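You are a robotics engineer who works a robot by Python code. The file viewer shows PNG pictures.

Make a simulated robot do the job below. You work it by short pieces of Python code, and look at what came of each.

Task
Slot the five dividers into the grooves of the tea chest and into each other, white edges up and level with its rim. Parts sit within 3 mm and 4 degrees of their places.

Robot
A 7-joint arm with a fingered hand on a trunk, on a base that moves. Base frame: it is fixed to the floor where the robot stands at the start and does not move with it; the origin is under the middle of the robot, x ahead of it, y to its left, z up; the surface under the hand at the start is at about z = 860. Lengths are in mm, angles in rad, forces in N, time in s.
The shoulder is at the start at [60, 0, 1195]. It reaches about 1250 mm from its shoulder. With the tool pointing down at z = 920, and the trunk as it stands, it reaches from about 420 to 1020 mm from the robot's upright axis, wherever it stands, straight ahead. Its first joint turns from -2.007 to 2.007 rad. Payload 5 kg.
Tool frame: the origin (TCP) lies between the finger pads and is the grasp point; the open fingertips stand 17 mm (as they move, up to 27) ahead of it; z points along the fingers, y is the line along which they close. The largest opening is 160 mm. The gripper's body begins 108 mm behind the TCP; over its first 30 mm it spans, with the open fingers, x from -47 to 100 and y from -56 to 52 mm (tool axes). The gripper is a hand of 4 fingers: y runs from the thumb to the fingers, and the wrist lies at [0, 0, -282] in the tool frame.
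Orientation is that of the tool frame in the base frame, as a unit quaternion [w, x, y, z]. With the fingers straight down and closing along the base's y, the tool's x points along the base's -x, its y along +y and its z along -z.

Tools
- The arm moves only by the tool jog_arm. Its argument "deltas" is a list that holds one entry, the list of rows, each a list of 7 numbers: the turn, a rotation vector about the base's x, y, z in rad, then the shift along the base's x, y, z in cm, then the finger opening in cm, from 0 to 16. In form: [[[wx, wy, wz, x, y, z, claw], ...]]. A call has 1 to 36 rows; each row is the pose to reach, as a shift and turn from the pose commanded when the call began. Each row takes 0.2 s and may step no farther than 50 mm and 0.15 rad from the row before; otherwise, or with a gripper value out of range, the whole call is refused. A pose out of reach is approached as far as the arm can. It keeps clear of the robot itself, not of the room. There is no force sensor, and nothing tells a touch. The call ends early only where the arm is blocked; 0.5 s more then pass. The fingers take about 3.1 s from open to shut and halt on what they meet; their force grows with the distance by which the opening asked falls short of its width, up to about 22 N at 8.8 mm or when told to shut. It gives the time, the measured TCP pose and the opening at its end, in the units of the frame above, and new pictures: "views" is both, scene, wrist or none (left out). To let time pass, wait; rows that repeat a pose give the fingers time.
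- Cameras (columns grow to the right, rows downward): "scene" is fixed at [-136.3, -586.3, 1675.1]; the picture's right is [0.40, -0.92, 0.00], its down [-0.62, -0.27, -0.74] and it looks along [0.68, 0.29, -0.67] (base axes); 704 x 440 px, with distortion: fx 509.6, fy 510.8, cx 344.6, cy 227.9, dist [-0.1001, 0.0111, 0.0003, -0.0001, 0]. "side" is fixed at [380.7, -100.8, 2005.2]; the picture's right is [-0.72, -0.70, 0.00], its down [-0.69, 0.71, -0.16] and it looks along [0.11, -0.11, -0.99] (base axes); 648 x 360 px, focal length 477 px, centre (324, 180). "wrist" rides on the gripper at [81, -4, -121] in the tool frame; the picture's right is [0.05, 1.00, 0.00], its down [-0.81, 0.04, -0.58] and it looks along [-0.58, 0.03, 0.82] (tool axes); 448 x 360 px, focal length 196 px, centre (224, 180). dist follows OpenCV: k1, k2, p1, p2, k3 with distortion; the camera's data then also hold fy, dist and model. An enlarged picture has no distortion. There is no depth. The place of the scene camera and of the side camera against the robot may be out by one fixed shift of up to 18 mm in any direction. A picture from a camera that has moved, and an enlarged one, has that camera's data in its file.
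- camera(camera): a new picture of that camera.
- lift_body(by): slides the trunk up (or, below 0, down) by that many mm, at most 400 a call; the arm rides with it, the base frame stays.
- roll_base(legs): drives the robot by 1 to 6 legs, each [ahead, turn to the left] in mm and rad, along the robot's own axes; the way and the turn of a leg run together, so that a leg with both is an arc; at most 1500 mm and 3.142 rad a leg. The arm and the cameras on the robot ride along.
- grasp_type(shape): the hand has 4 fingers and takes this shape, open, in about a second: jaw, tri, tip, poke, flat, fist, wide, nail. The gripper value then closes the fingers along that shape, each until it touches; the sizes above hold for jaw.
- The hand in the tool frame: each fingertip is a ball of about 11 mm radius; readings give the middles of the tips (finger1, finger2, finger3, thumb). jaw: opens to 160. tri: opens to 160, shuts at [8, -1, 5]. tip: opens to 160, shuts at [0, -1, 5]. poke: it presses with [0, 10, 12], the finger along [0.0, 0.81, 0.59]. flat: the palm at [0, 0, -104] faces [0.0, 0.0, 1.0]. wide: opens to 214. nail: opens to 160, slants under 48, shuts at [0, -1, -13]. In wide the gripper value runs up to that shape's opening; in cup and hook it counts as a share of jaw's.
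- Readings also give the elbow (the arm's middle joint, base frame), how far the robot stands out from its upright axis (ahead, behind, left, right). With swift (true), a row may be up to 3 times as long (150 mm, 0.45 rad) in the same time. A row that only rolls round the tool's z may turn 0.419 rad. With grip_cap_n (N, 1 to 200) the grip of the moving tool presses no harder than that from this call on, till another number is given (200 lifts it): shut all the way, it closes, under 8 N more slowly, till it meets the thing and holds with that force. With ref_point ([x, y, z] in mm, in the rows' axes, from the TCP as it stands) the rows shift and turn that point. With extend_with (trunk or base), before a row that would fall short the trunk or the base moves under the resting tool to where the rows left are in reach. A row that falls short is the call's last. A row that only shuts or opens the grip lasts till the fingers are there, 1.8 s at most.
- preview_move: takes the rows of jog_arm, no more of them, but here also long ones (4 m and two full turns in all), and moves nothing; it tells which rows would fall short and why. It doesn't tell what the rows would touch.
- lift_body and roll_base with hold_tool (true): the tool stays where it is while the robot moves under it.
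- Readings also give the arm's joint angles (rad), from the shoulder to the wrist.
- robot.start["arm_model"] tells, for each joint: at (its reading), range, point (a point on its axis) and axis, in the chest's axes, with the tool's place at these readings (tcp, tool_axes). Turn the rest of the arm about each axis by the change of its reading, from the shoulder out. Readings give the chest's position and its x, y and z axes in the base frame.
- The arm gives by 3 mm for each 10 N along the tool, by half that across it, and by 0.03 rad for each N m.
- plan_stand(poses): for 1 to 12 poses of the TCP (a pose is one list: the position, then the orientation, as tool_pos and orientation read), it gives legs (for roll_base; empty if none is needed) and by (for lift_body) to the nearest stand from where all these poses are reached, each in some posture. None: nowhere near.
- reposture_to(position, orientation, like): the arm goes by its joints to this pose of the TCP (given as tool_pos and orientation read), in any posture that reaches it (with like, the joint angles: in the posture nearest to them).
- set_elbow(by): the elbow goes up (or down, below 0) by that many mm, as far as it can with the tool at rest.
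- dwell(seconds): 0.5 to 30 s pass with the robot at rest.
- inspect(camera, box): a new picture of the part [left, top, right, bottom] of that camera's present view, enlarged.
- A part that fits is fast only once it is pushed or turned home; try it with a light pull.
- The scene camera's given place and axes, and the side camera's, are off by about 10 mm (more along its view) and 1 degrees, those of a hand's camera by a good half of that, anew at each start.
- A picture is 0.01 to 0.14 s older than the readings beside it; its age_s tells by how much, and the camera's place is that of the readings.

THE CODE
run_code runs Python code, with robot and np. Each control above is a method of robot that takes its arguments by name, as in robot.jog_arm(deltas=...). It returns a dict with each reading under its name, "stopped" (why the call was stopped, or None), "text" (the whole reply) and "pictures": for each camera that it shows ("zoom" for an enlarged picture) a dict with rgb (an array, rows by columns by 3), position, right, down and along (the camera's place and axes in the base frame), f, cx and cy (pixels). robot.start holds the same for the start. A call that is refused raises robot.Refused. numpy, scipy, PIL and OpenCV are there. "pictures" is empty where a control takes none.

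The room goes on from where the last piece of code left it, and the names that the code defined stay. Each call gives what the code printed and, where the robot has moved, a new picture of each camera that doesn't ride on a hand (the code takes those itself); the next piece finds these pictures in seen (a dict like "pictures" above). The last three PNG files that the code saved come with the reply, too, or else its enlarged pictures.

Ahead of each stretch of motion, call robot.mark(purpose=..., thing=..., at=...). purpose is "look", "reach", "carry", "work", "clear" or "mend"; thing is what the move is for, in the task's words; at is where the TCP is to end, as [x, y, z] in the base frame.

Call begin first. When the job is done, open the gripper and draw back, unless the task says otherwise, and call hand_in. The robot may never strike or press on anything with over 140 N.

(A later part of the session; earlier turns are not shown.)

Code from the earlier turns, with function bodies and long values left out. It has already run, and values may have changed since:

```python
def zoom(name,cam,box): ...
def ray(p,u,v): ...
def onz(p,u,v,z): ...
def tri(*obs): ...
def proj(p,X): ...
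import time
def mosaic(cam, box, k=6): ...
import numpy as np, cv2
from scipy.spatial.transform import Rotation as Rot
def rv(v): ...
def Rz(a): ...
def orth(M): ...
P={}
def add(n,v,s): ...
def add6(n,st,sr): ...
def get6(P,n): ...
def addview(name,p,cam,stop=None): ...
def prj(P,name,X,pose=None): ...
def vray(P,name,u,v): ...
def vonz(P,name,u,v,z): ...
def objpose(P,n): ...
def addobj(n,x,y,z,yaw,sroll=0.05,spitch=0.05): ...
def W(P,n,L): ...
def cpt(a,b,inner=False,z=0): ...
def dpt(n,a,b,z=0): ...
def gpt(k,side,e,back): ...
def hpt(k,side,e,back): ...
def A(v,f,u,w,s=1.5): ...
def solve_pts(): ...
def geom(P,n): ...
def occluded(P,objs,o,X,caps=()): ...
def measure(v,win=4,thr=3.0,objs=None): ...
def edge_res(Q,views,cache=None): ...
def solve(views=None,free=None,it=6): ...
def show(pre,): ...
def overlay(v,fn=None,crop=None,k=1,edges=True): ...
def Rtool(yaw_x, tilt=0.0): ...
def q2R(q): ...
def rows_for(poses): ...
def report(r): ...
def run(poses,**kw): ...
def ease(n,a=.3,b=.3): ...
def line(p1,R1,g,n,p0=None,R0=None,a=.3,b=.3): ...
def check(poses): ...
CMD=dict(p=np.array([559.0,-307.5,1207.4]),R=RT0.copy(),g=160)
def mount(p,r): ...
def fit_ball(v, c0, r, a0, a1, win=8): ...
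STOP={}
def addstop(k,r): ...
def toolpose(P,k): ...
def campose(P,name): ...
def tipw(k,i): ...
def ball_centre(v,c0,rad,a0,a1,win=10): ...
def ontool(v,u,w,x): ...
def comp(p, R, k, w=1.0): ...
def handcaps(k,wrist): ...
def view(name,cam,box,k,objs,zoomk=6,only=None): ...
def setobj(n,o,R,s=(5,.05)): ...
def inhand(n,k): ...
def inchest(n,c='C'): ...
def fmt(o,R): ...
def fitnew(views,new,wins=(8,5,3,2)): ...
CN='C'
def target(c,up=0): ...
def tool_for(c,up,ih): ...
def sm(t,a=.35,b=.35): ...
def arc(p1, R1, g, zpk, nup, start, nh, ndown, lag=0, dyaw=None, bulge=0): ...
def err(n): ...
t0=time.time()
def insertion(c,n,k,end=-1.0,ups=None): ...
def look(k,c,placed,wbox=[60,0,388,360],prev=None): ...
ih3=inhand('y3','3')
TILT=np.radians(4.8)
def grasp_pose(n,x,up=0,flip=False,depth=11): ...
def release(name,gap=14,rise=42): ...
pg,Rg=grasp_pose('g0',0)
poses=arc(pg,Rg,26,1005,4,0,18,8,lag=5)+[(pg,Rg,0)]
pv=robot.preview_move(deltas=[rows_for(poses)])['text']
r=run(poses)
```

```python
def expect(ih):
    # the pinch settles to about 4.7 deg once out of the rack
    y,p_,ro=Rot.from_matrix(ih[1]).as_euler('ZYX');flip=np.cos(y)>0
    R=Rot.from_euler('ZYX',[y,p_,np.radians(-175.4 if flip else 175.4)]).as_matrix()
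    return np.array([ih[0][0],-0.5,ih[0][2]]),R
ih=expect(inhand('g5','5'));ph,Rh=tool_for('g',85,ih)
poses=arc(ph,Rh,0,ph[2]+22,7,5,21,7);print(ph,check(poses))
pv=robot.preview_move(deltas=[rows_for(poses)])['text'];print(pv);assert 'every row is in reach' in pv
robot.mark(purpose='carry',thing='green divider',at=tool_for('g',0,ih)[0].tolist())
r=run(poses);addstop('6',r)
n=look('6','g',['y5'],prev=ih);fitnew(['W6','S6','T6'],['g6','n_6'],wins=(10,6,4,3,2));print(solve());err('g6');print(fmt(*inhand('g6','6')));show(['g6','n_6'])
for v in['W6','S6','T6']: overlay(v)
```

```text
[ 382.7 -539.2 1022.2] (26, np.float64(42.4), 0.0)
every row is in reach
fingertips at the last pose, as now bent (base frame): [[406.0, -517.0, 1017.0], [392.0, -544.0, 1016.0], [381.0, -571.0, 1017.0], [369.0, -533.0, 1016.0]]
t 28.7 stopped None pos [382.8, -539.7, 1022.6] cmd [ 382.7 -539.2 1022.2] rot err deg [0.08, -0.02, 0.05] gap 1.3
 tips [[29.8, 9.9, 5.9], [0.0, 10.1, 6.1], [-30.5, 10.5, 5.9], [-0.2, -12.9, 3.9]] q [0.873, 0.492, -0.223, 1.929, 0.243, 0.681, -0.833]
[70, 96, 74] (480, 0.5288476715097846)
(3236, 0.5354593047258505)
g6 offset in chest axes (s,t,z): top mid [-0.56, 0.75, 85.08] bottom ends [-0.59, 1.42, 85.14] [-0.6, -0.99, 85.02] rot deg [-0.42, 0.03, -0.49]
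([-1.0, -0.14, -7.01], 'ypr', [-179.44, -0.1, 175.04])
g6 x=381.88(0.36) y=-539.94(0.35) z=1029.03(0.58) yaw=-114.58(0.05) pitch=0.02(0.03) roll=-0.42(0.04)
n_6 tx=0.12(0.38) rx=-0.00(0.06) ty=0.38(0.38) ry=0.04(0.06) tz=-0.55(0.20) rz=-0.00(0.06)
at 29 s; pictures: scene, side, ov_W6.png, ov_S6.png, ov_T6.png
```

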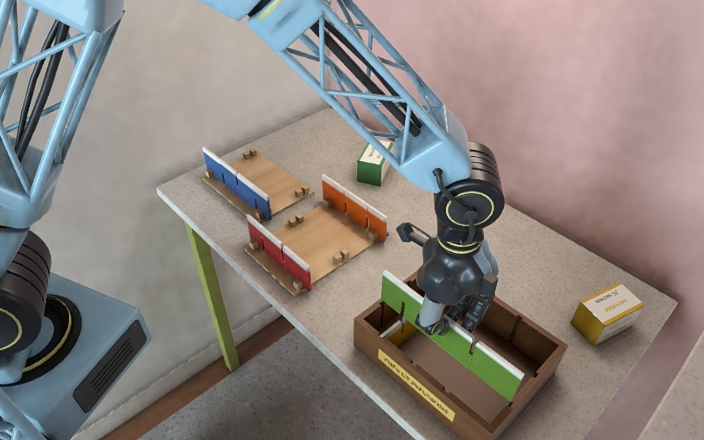

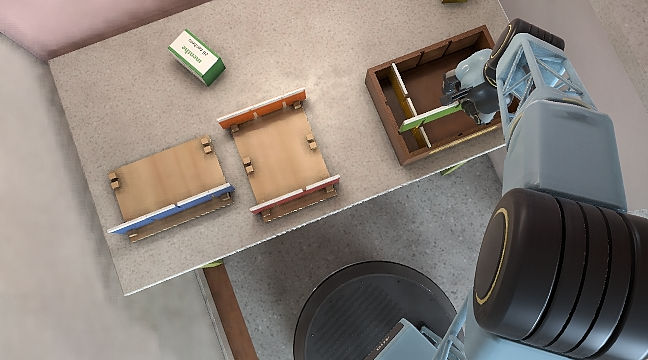

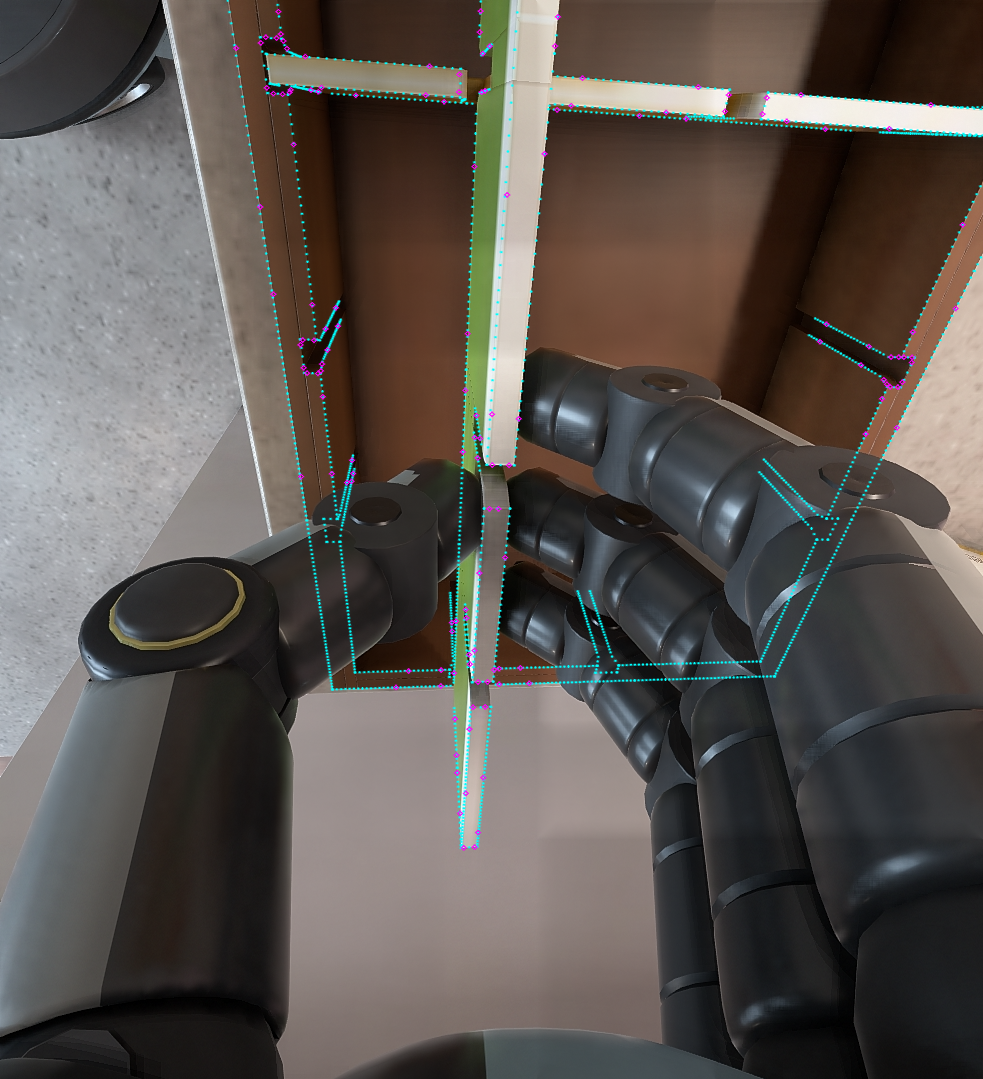

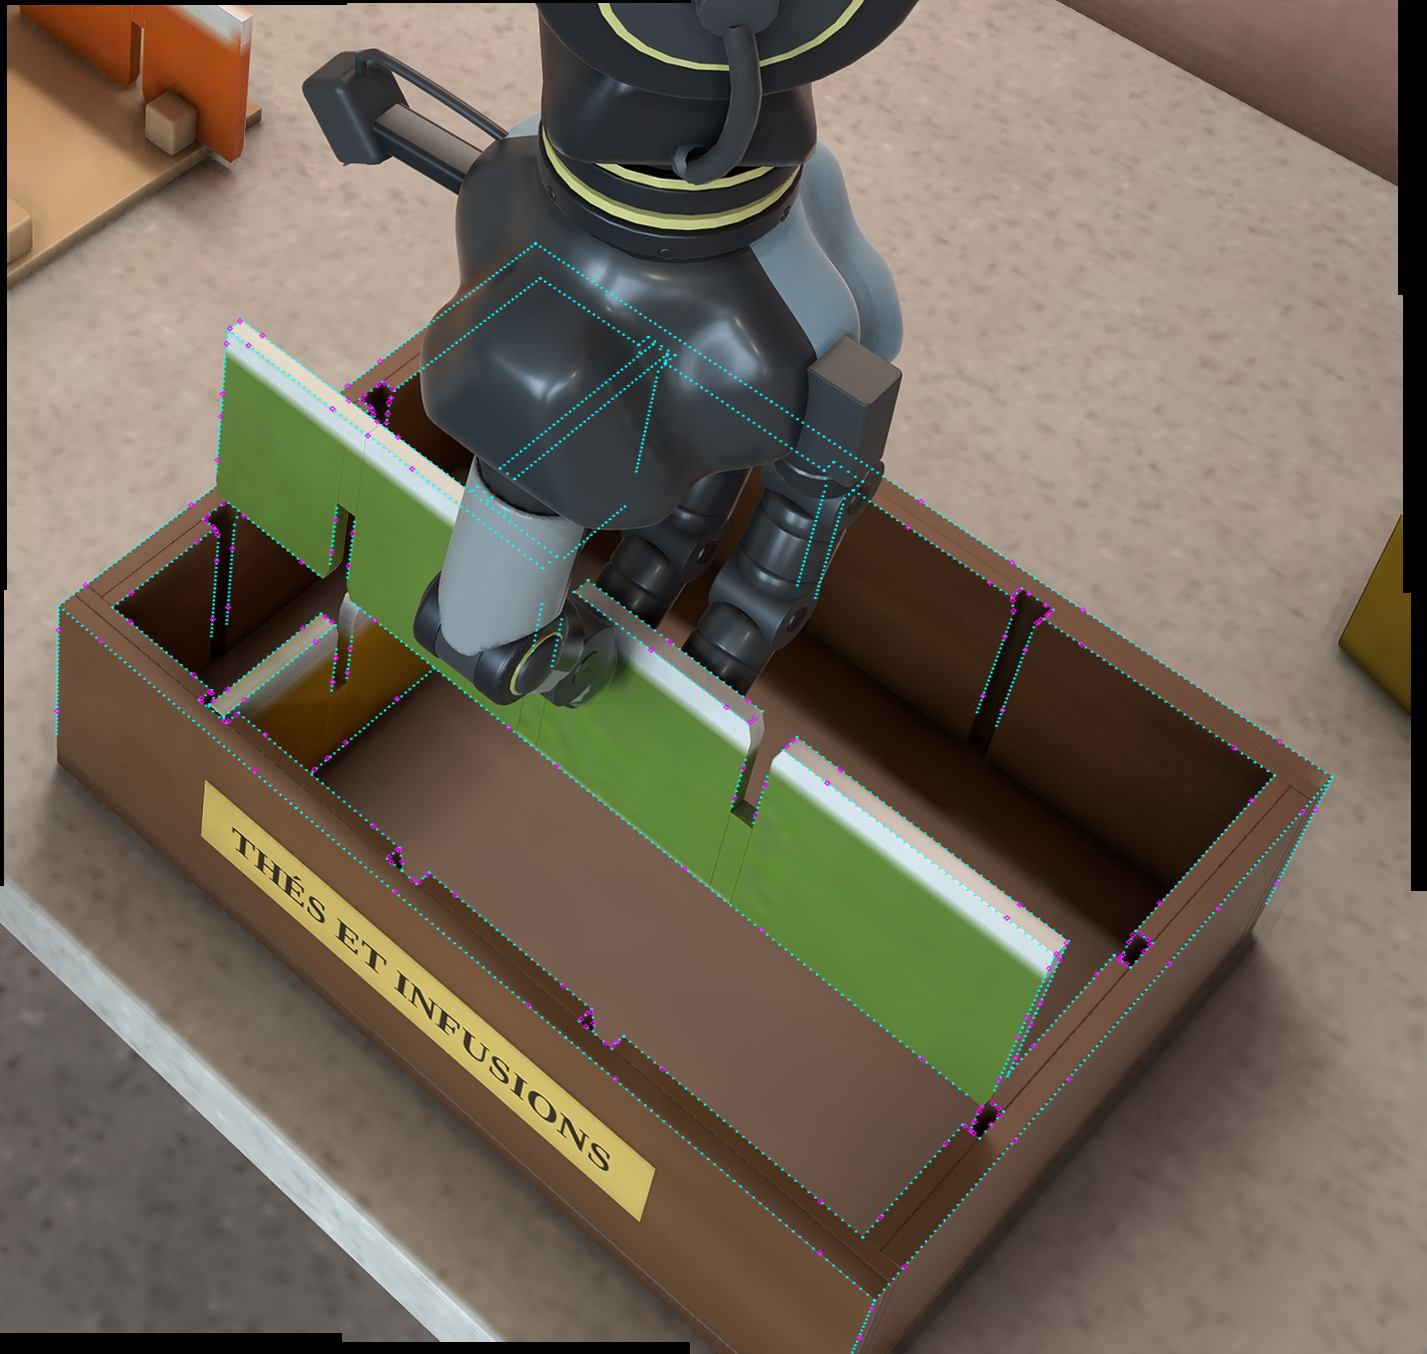

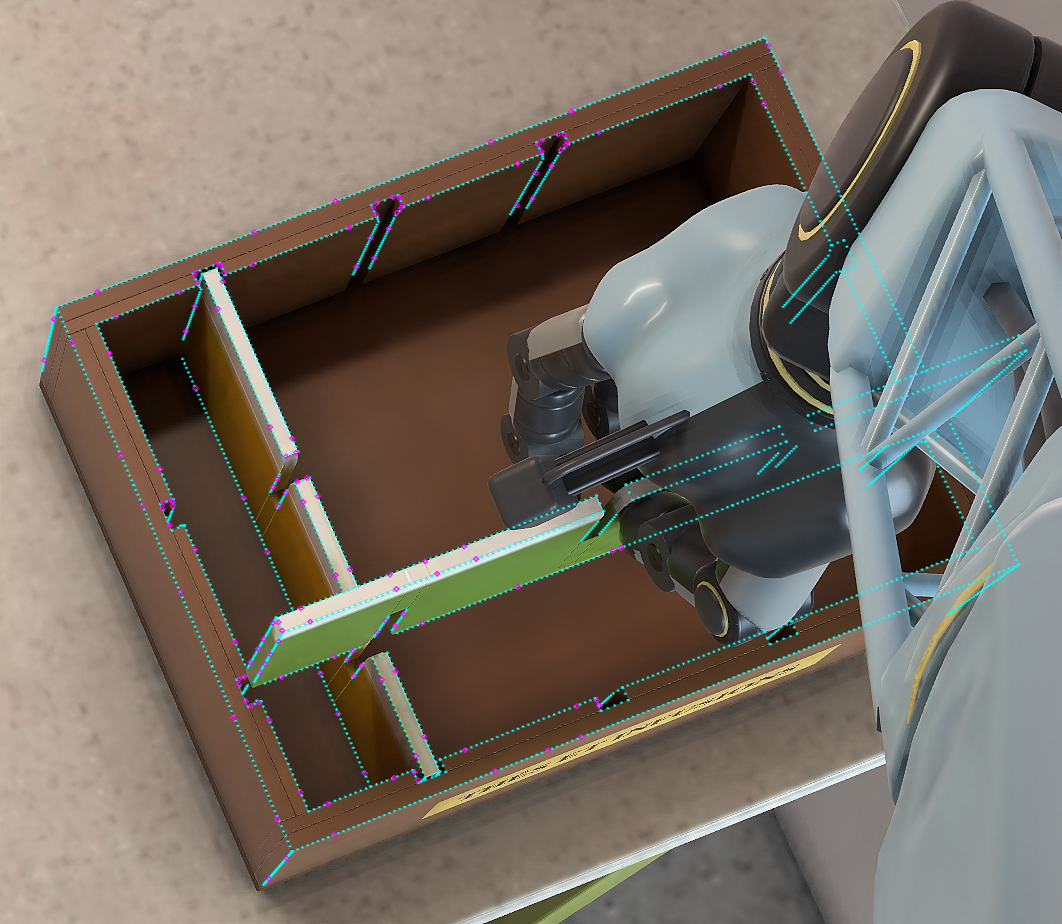

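```python
ih6=inhand('g6','6');poses=insertion('g','g6','6');ds=objpose(P,'C')[1]@[0.2,-0.1,0];poses=[(p+ds,R,g) for p,R,g in poses];print(check(poses))
robot.mark(purpose='carry',thing='green divider',at=poses[-1][0].tolist())
r=run(poses);addstop('7',r)
setobj('y7',*objpose(P,'y5'))
n=look('7','g',['y7'],prev=ih6);fitnew(['W7','S7','T7'],['g7','y7','n_7']);err('g7');err('y7');print(fmt(*inhand('g7','7')))
overlay('S7',edges=False);overlay('W7',edges=False)
```

```text
(11, np.float64(12.6), 0.007)
t 31.2 stopped None pos [381.9, -538.7, 936.6] cmd [ 381.6 -539.5  936.2] rot err deg [-0.04, -0.24, 0.14] gap 1.2
 tips [[29.8, 9.9, 5.9], [0.0, 10.1, 6.1], [-30.4, 8.7, 6.5], [-0.2, -12.9, 3.9]] q [0.927, 0.613, -0.164, 1.958, 0.298, 0.522, -0.901]
[58, 73, 70] (402, 0.5482101556496153)
g7 offset in chest axes (s,t,z): top mid [0.28, -0.26, 0.19] bottom ends [0.35, 0.63, 0.07] [0.35, 0.25, 0.31] rot deg [0.54, -0.05, -0.08]
y7 offset in chest axes (s,t,z): top mid [0.58, -0.3, 0.09] bottom ends [0.53, -0.4, 0.24] [0.55, -0.4, -0.05] rot deg [-0.08, 0.03, -0.0]
([-1.0, -0.36, -7.16], 'ypr', [-179.35, -0.03, 175.39])
at 31 s; pictures: scene, side, ov_S7.png, ov_W7.png
```

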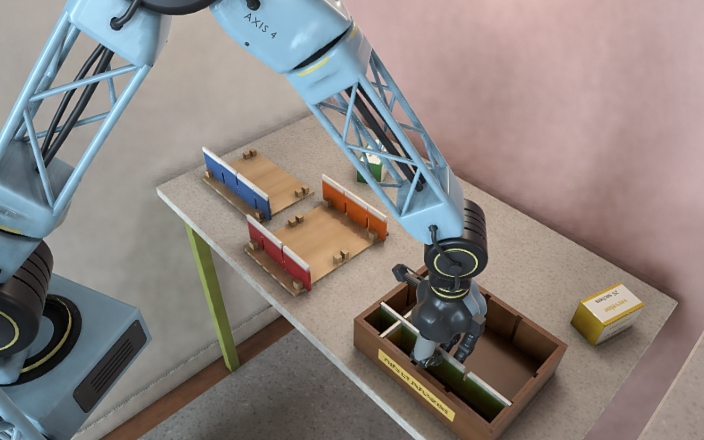

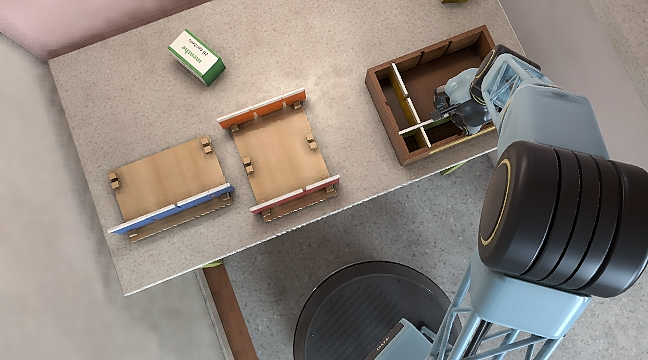

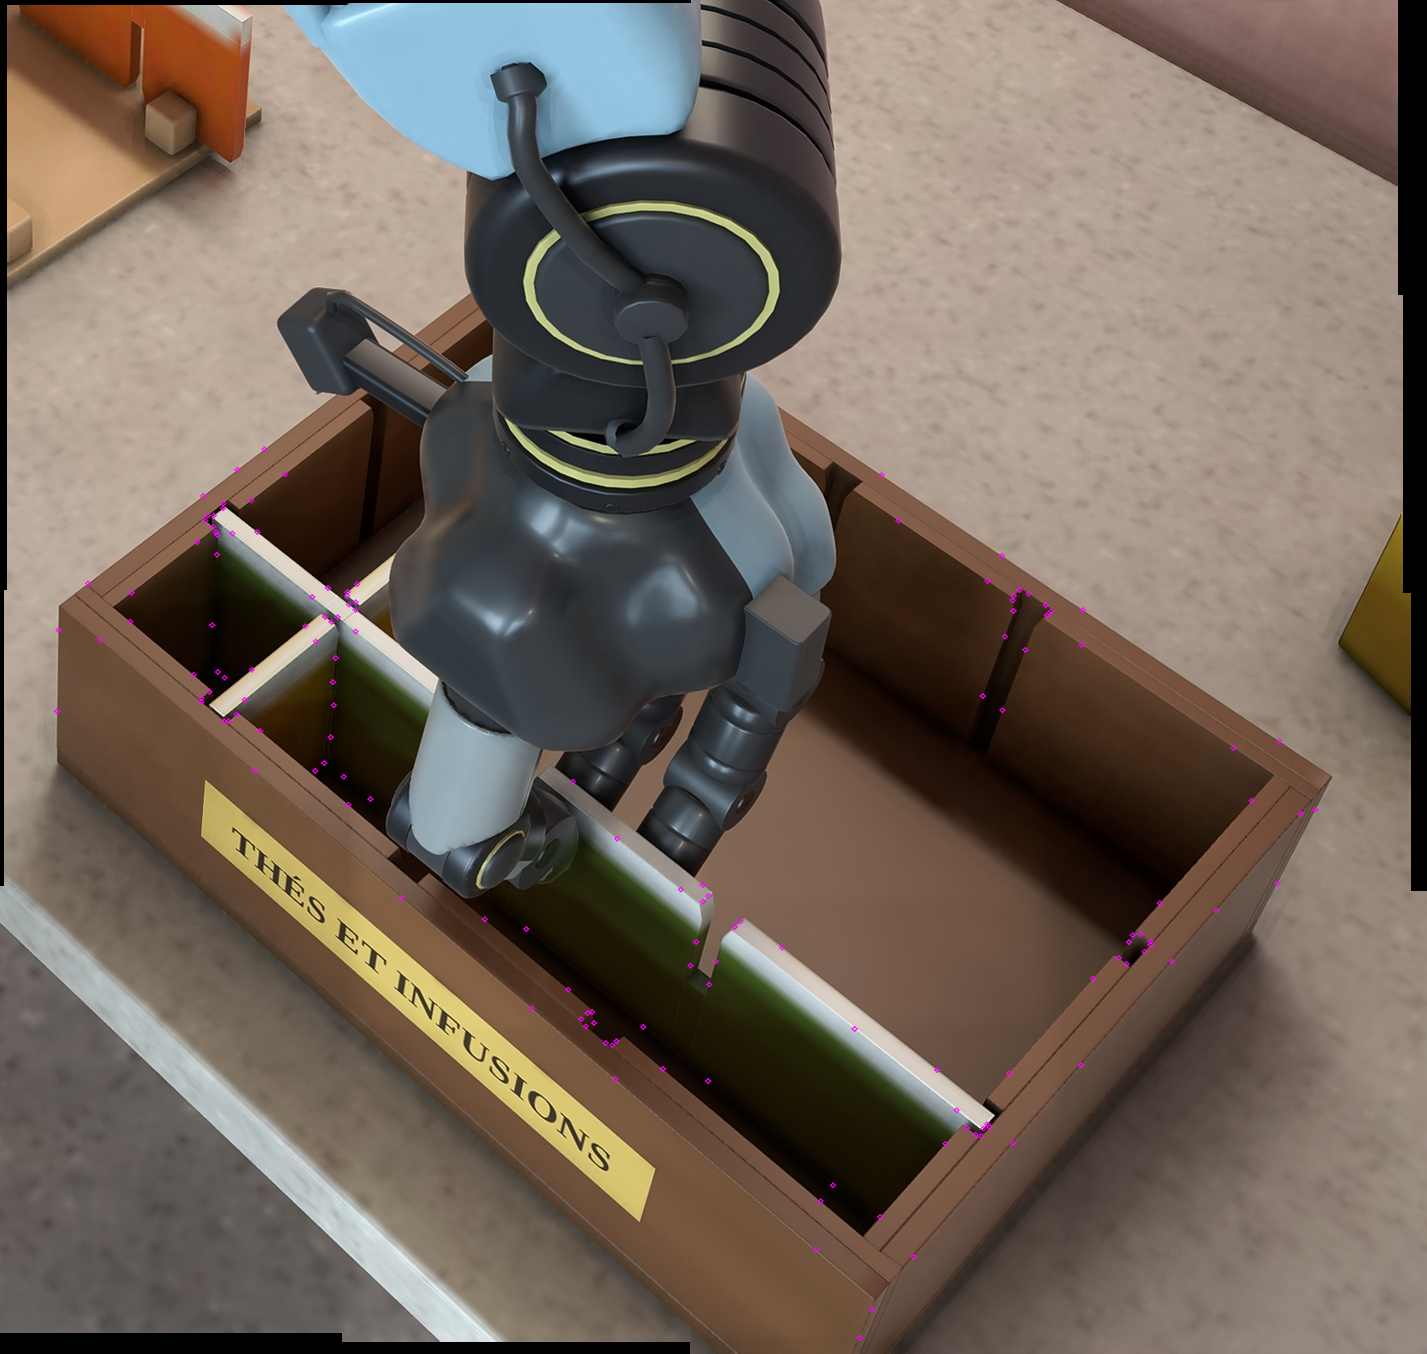

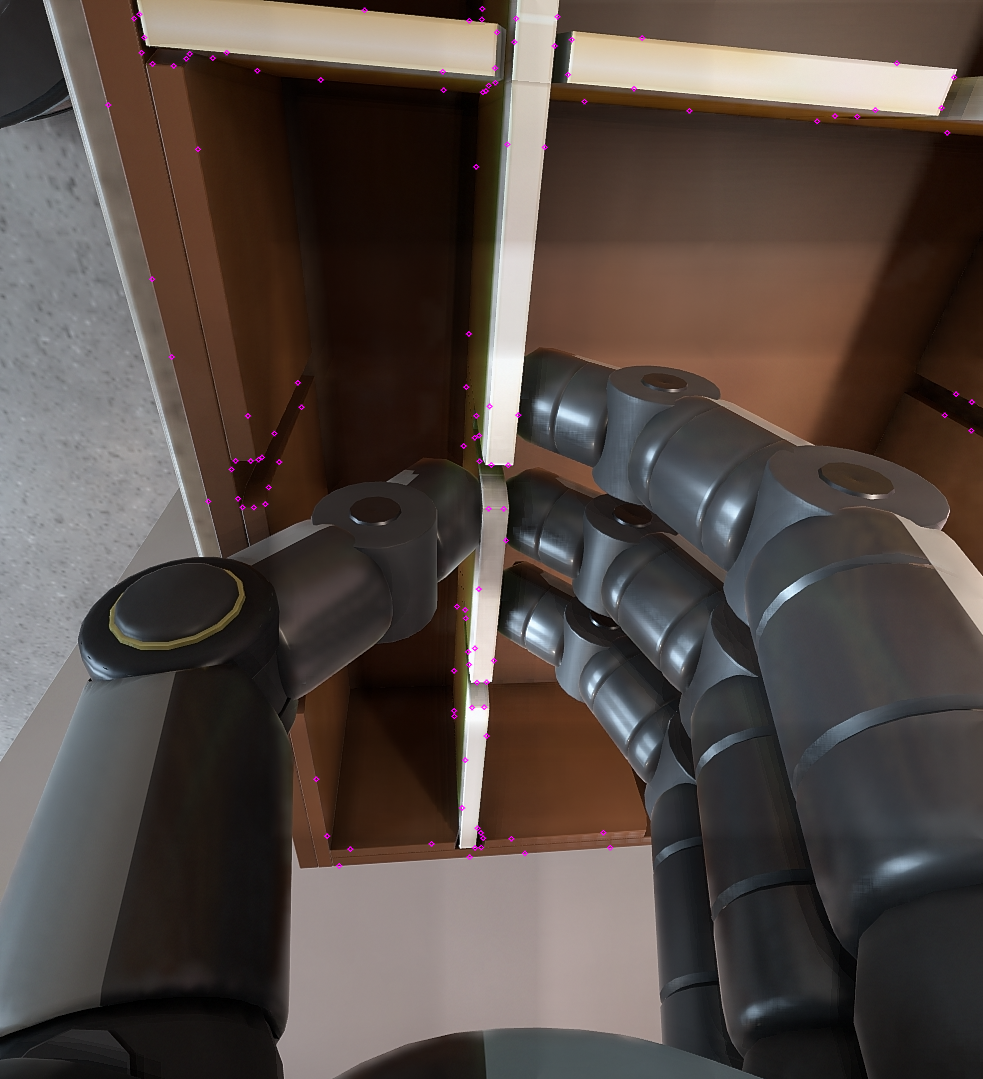

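```python
r=release('green divider')
pg,Rg=grasp_pose('r0',6)
poses=arc(pg,Rg,26,1003,4,0,14,8,lag=5)+[(pg,Rg,0)];print(check(poses));print([p.round(0).tolist() for p,_,_ in poses[-10:]])
pv=robot.preview_move(deltas=[rows_for(poses)])['text'];print(pv);assert 'every row is in reach' in pv
robot.mark(purpose='reach',thing='red divider',at=pg.tolist())
r=run(poses);addstop('8',r)
setobj('r8',*objpose(P,'r0'));setobj('y8',*objpose(P,'y7'));setobj('g8',*objpose(P,'g7'))
view('W8','wrist',[60,0,448,360],'8',['r8','o0','C'],3);view('S8','scene',[225,150,400,300],'8',['r8','b0','o0'])
view('S8c','scene',[345,245,580,440],'8',['C','y8','g8']);view('T8c','side',[358,18,535,172],'8',['C','y8','g8'])
fitnew(['W8','S8','S8c','T8c'],['r8','g8','y8','n_8']);print(solve());show(['r0','r8','n_8','C']);err('y8');err('g8');print(fmt(*inhand('r8','8')))
overlay('W8',edges=False);overlay('S8',edges=False);overlay('T8c',edges=False)
```

```text
t 33.5 stopped None pos [381.1, -539.8, 978.3] cmd [ 381.6 -539.5  978.2] rot err deg [-0.13, -0.3, -0.02] gap 24.7
 tips [[29.8, 23.5, 5.7], [0.7, 22.6, 6.0], [-29.8, 23.1, 6.5], [0.0, -24.7, 4.3]] q [0.885, 0.552, -0.215, 1.951, 0.298, 0.595, -0.897]
(20, np.float64(37.0), 0.002)
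[[494.0, -206.0, 1003.0], [503.0, -180.0, 1001.0], [509.0, -162.0, 993.0], [511.0, -156.0, 983.0], [511.0, -156.0, 971.0], [511.0, -156.0, 958.0], [511.0, -156.0, 948.0], [511.0, -156.0, 941.0], [511.0, -156.0, 938.0], [511.0, -156.0, 938.0]]
every row is in reach
fingertips at the last pose, as now bent (base frame): [[545.0, -139.0, 934.0], [532.0, -166.0, 934.0], [520.0, -193.0, 933.0], [489.0, -146.0, 932.0]]
t 39.3 stopped None pos [510.8, -155.4, 937.9] cmd [ 510.9 -155.9  938. ] rot err deg [-0.31, -0.11, 0.25] gap 0.6
 tips [[30.6, 11.2, 6.0], [0.3, 11.9, 6.4], [-30.1, 10.8, 5.9], [-0.1, -13.3, 4.1]] q [0.164, 0.429, -0.178, 2.344, 0.211, 0.293, -0.093]
[39, 38, 113, 108] (596, 0.5304246448356296)
(4234, 0.524591125234511)
r0 x=512.98(0.27) y=-150.20(0.28) z=943.83(0.54) yaw=-114.70(0.05) roll=0.01(0.03) pitch=0.00(0.01)
r8 x=513.68(0.30) y=-150.36(0.29) z=944.36(0.56) yaw=-114.81(0.06) pitch=0.11(0.09) roll=-0.74(0.06)
n_8 tx=0.52(0.25) rx=-0.04(0.07) ty=0.21(0.23) ry=-0.06(0.05) tz=0.29(0.27) rz=-0.16(0.05)
C x=428.46(0.30) y=-561.12(0.29) z=943.79(0.54) yaw=-114.10(0.04) roll=-0.00(0.01) pitch=-0.00(0.01)
y8 offset in chest axes (s,t,z): top mid [0.59, -0.29, 0.03] bottom ends [0.56, -0.3, 0.04] [0.56, -0.3, 0.03] rot deg [-0.0, 0.02, 0.0]
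g8 offset in chest axes (s,t,z): top mid [0.31, -0.14, 0.1] bottom ends [0.38, 0.64, -0.03] [0.38, 0.07, 0.23] rot deg [0.38, -0.05, -0.12]
([5.35, 0.68, -6.16], 'ypr', [-179.77, -0.34, 174.16])
at 39 s; pictures: scene, side, ov_W8.png, ov_S8.png, ov_T8c.png
```

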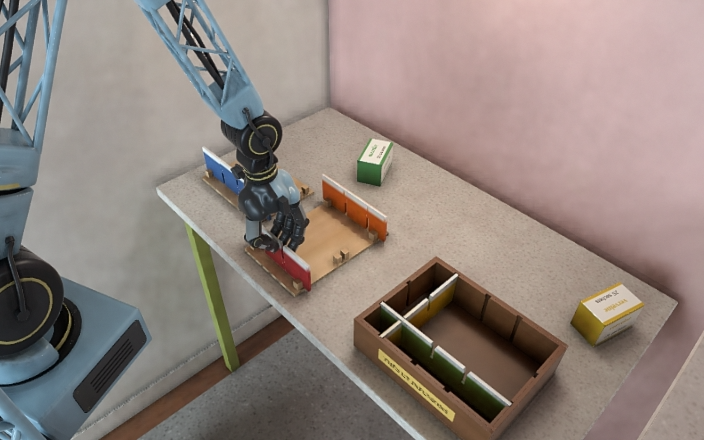

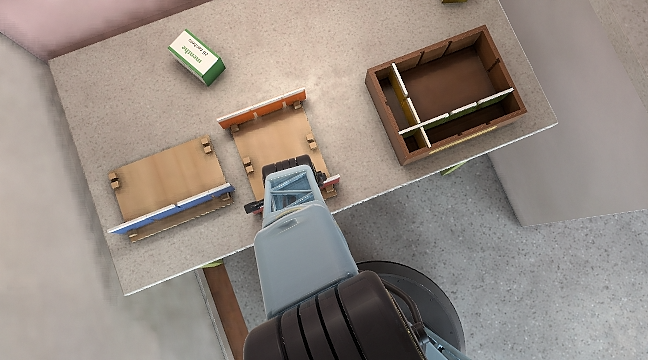

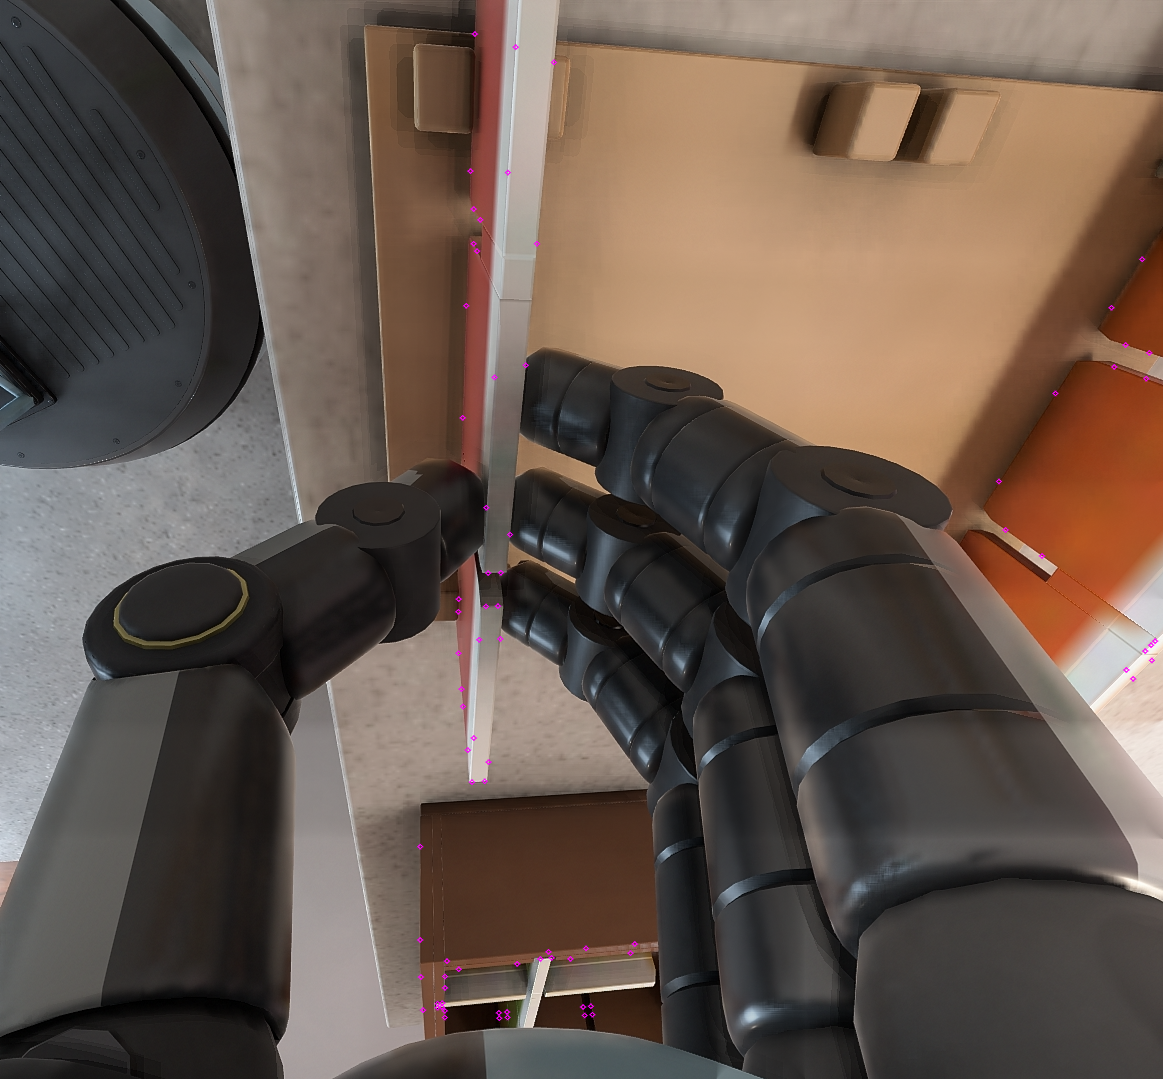

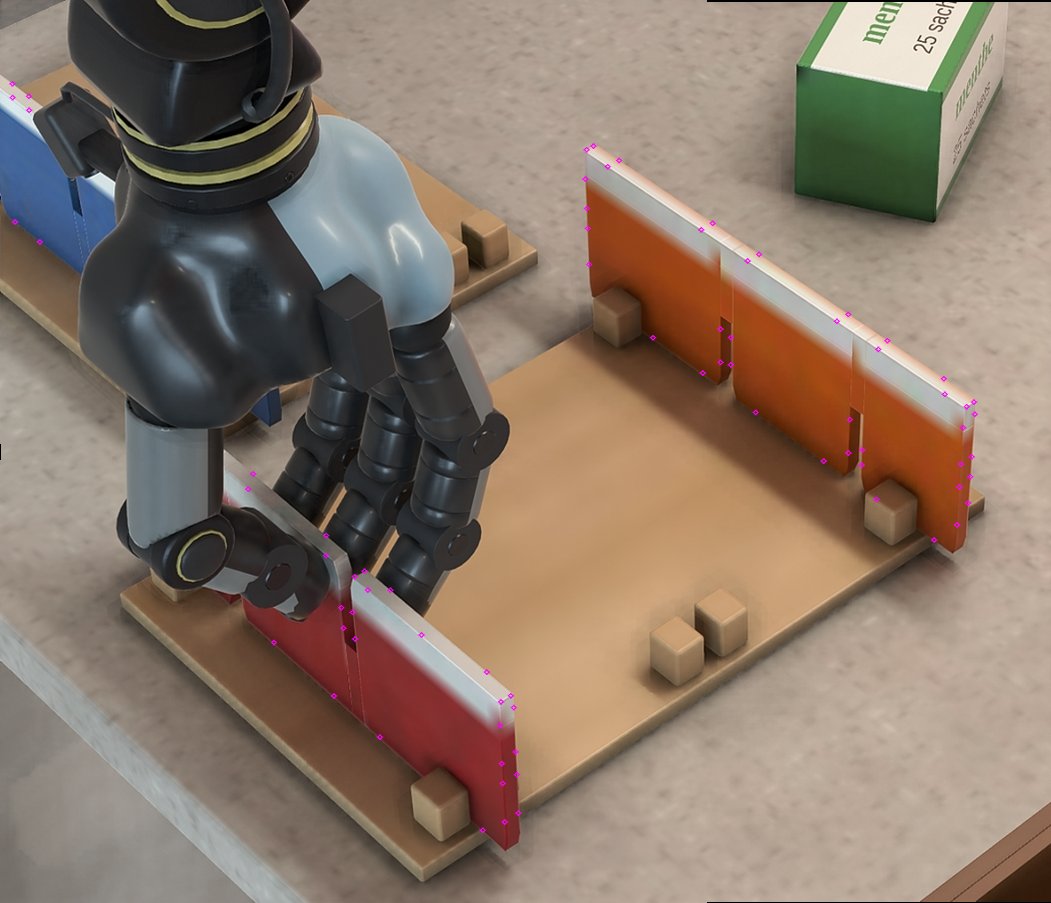

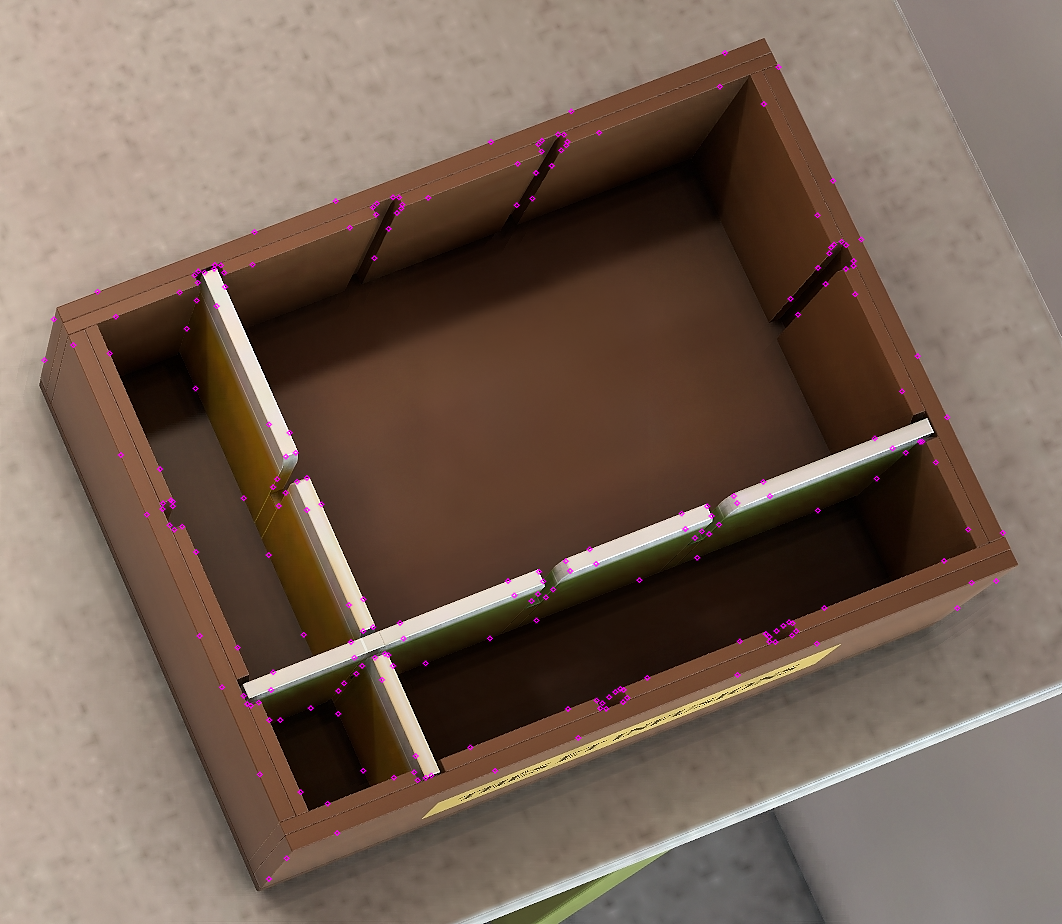

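```python
ih=expect(inhand('r8','8'));ph,Rh=tool_for('r',85,ih)
poses=arc(ph,Rh,0,ph[2]+22,7,5,17,7);print(ph,check(poses))
pv=robot.preview_move(deltas=[rows_for(poses)])['text'];print(pv);assert 'every row is in reach' in pv
robot.mark(purpose='carry',thing='red divider',at=tool_for('r',0,ih)[0].tolist())
r=run(poses);addstop('9',r)
n=look('9','r',['y8','g8'],prev=ih);fitnew(['W9','S9','T9'],['r9','n_9'],wins=(10,6,4,3,2));print(solve());err('r9');print(fmt(*inhand('r9','9')));show(['r9','n_9'])
for v in['W9','S9','T9']: overlay(v)
```

```text
[ 411.4 -612.5 1022.7] (22, np.float64(35.2), 0.119)
every row is in reach
fingertips at the last pose, as now bent (base frame): [[389.0, -590.0, 1018.0], [416.0, -602.0, 1018.0], [444.0, -614.0, 1018.0], [406.0, -624.0, 1018.0]]
t 44.2 stopped None pos [412.1, -612.9, 1023.7] cmd [ 411.4 -612.5 1022.7] rot err deg [-0.05, 0.07, -0.37] gap 0.6
 tips [[30.6, 11.2, 6.0], [0.3, 11.9, 6.4], [-30.1, 10.8, 5.9], [0.0, -12.2, 4.2]] q [1.079, 0.651, 0.005, 1.614, 0.082, 0.92, -2.276]
[76, 112, 98] (572, 0.5273716798835444)
(4806, 0.5164043231200757)
r9 offset in chest axes (s,t,z): top mid [-3.02, 1.27, 85.18] bottom ends [-2.25, 1.74, 84.53] [-1.0, 1.73, 85.87] rot deg [0.36, -1.07, -0.34]
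([5.07, 0.89, -5.73], 'ypr', [-179.7, -0.02, 174.26])
r9 x=408.32(0.30) y=-609.38(0.29) z=1028.82(0.54) yaw=-24.44(0.05) pitch=-0.36(0.05) roll=-1.07(0.03)
n_9 tx=0.71(0.27) rx=0.10(0.05) ty=1.04(0.26) ry=-0.14(0.05) tz=-0.63(0.17) rz=0.13(0.05)
at 44 s; pictures: scene, side, ov_W9.png, ov_S9.png, ov_T9.png
```

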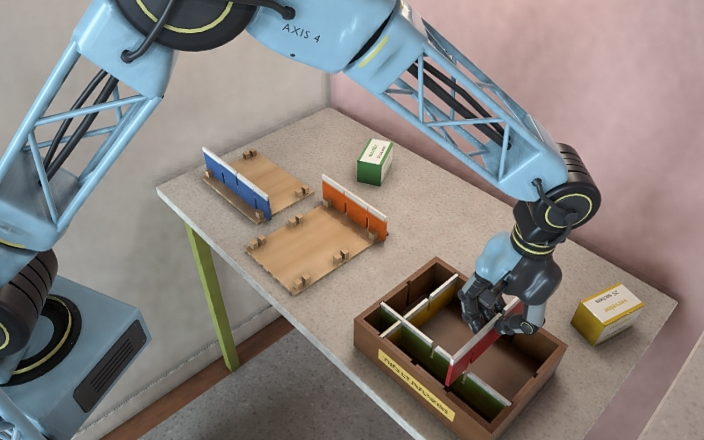

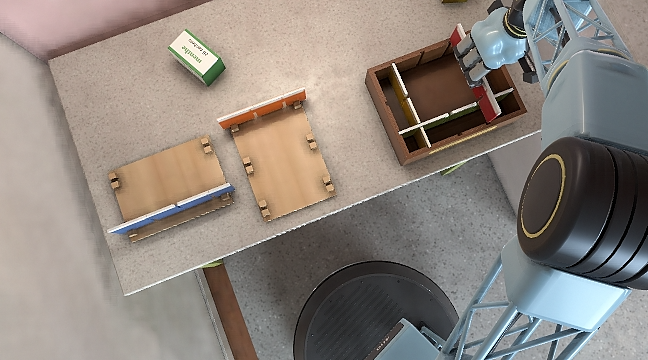

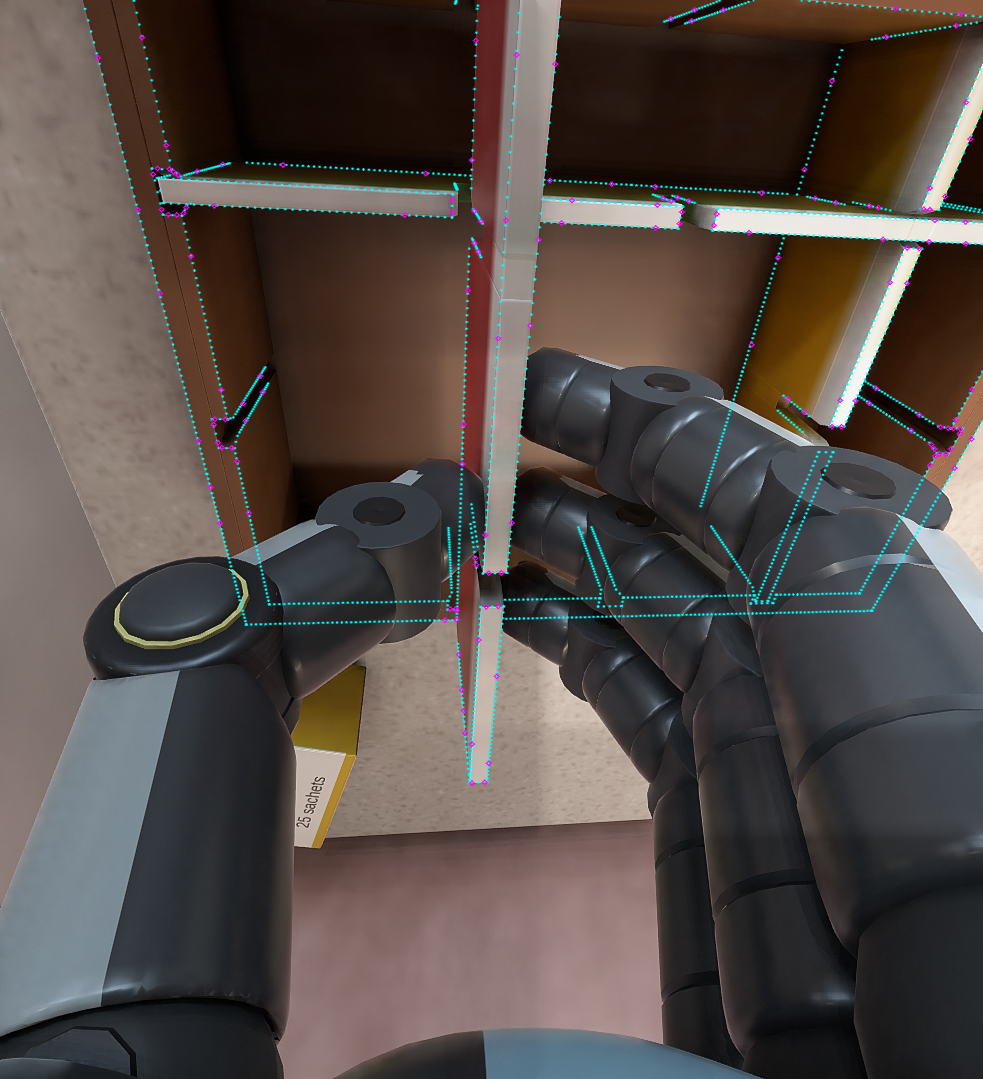

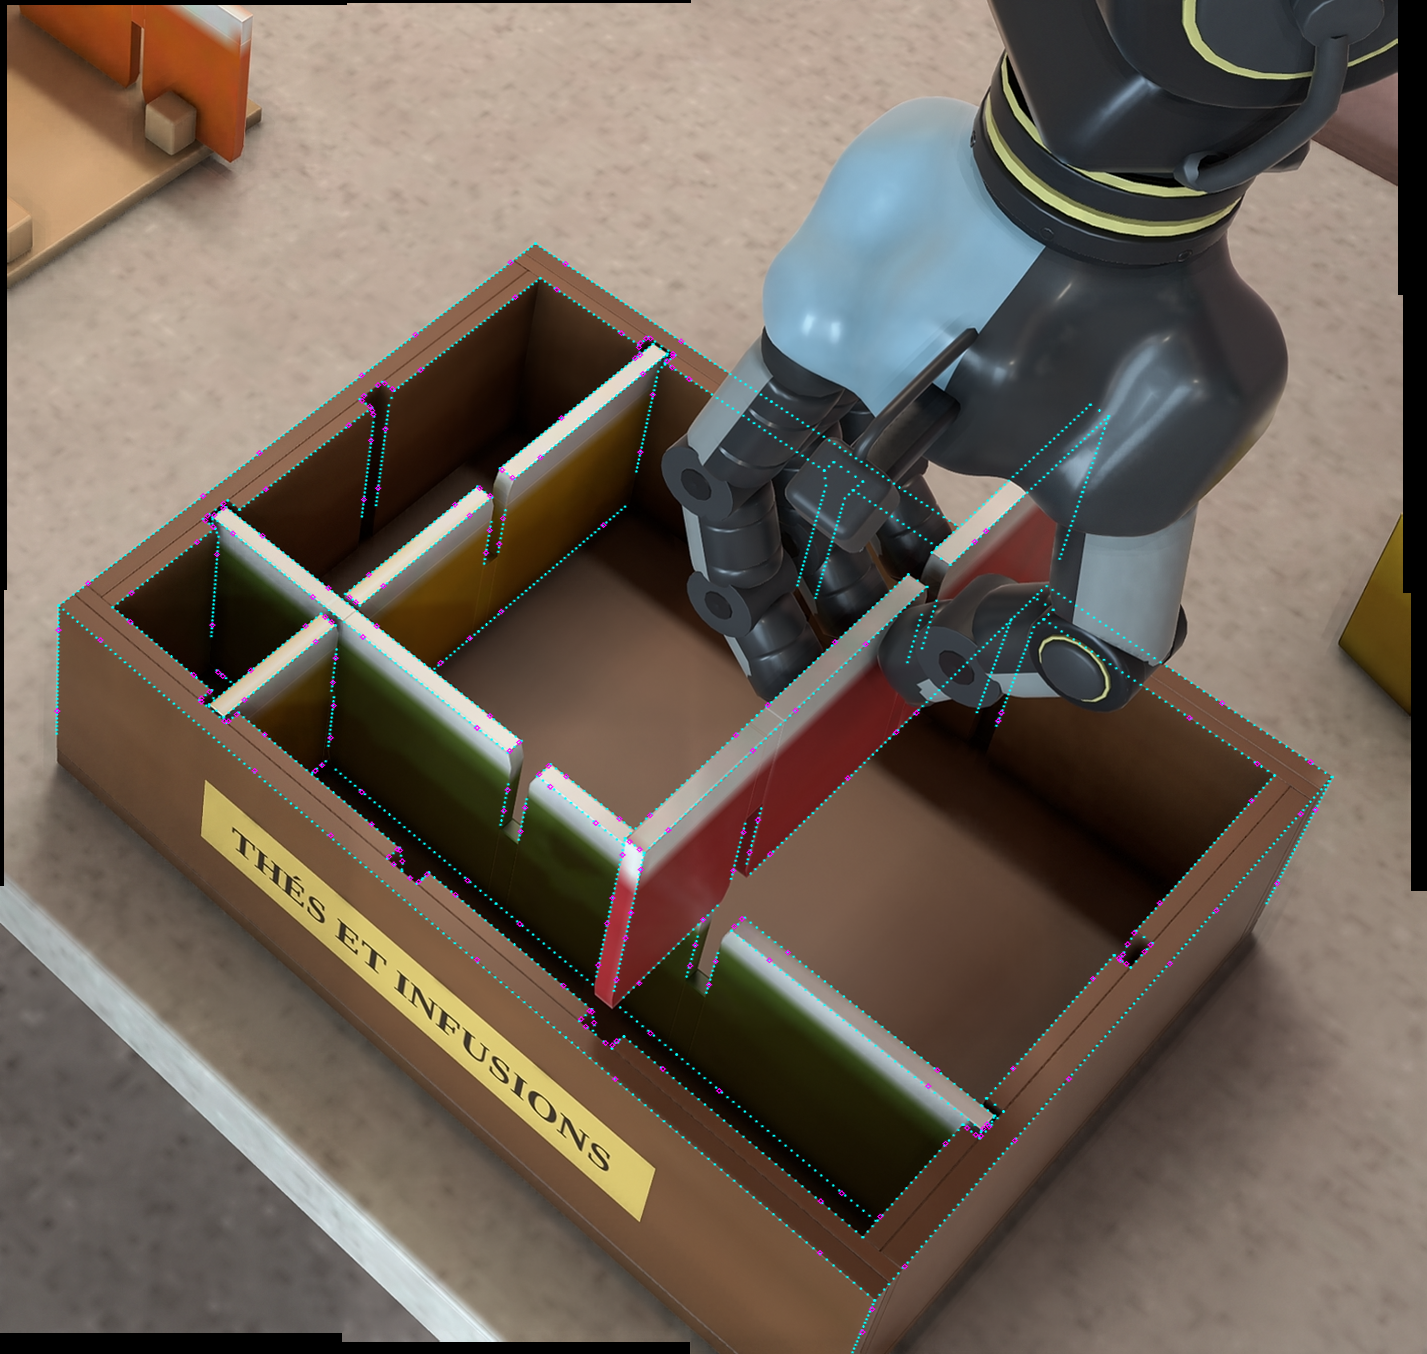

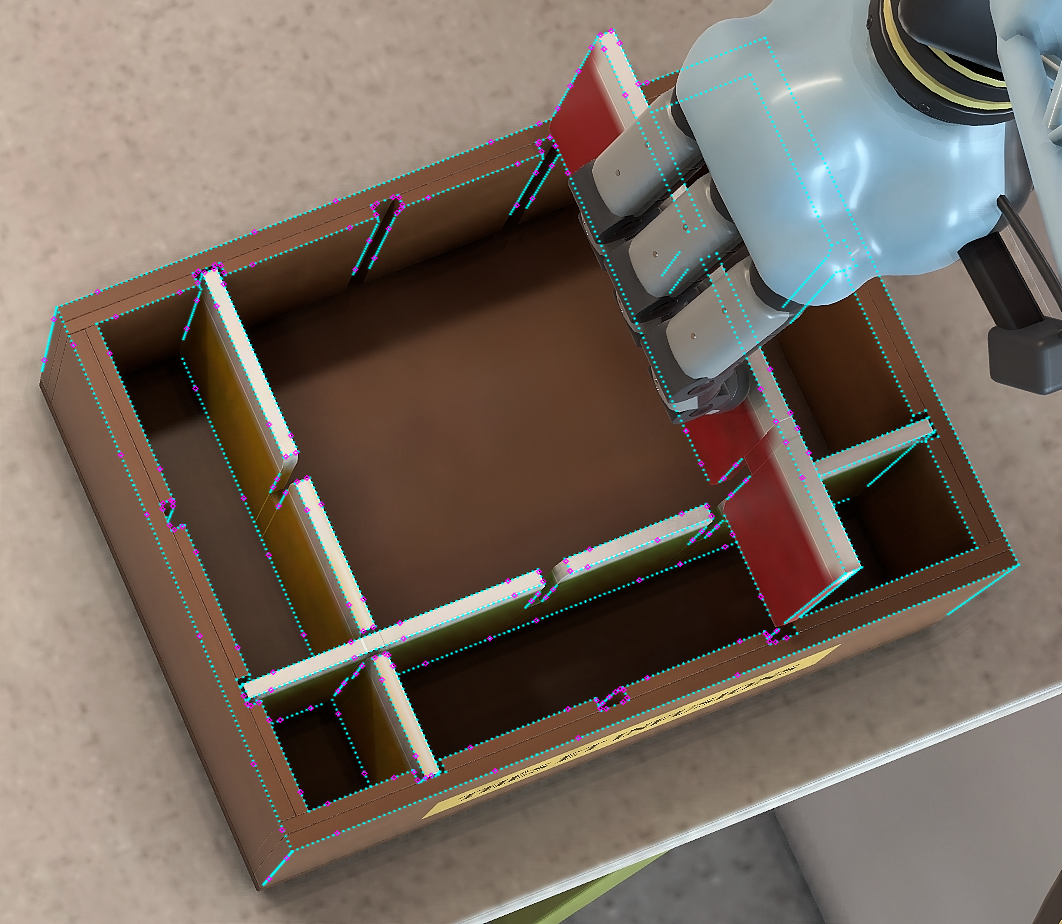

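```python
def insertion(c,n,k,end=-1.0,w=0.55,off=(0,0)):
    ih=inhand(n,k);oc,Rc=objpose(P,CN);up0=inchest(n,CN)[0][2];out=[]
    ups=[up0-1.5,up0-4,up0-7.5,up0-11.5,up0-17]+list((up0-17)+(end-up0+17)*np.array([.13,.29,.47,.65,.81,.93,1]))
    for i,u in enumerate(ups):
        pt,Rt=tool_for(c,u,ih);p,R=comp(pt,Rt,k,w);p=p+Rc@[off[0],off[1],0]
        if i==0: p[:2]=(p[:2]*.6+CMD['p'][:2]*.4);R=rv(.6*Rot.from_matrix(R@CMD['R'].T).as_rotvec())@CMD['R']
        out.append((p,R,0))
    return out
ih9=inhand('r9','9');poses=insertion('r','r9','9',end=-1.2,off=(0.1,0));print(check(poses))
robot.mark(purpose='carry',thing='red divider',at=poses[-1][0].tolist())
r=run(poses);addstop('10',r)
setobj('y10',*objpose(P,'y8'));setobj('g10',*objpose(P,'g8'))
n=look('10','r',['y10','g10'],prev=ih9);fitnew(['W10','S10','T10'],['r10','g10','y10','n_10']);err('r10');err('g10');err('y10');print(fmt(*inhand('r10','10')))
overlay('S10',edges=False);overlay('W10',edges=False)
```

```text
(12, np.float64(12.5), 0.012)
t 47.0 stopped None pos [410.1, -616.0, 937.6] cmd [ 409.6 -614.4  936.5] rot err deg [-0.06, 0.06, 0.0] gap 0.8
 tips [[30.6, 11.2, 6.0], [0.3, 11.9, 6.4], [-30.1, 10.8, 5.9], [0.0, -12.2, 4.2]] q [1.089, 0.766, 0.007, 1.62, 0.099, 0.817, -2.311]
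[46, 105, 95] (492, 0.4865118817720448)
r10 offset in chest axes (s,t,z): top mid [0.59, 0.07, 0.29] bottom ends [0.52, 0.12, 0.21] [0.55, 0.12, 0.36] rot deg [0.04, 0.04, -0.01]
g10 offset in chest axes (s,t,z): top mid [0.26, 0.11, 0.22] bottom ends [0.32, 0.39, 0.12] [0.32, 0.23, 0.32] rot deg [0.15, -0.04, -0.03]
y10 offset in chest axes (s,t,z): top mid [0.54, -0.34, 0.15] bottom ends [0.59, -0.26, 0.04] [0.52, -0.26, 0.27] rot deg [0.06, -0.01, 0.02]
([5.14, 1.12, -5.96], 'ypr', [-179.59, 0.03, 174.45])
at 47 s; pictures: scene, side, ov_S10.png, ov_W10.png
```

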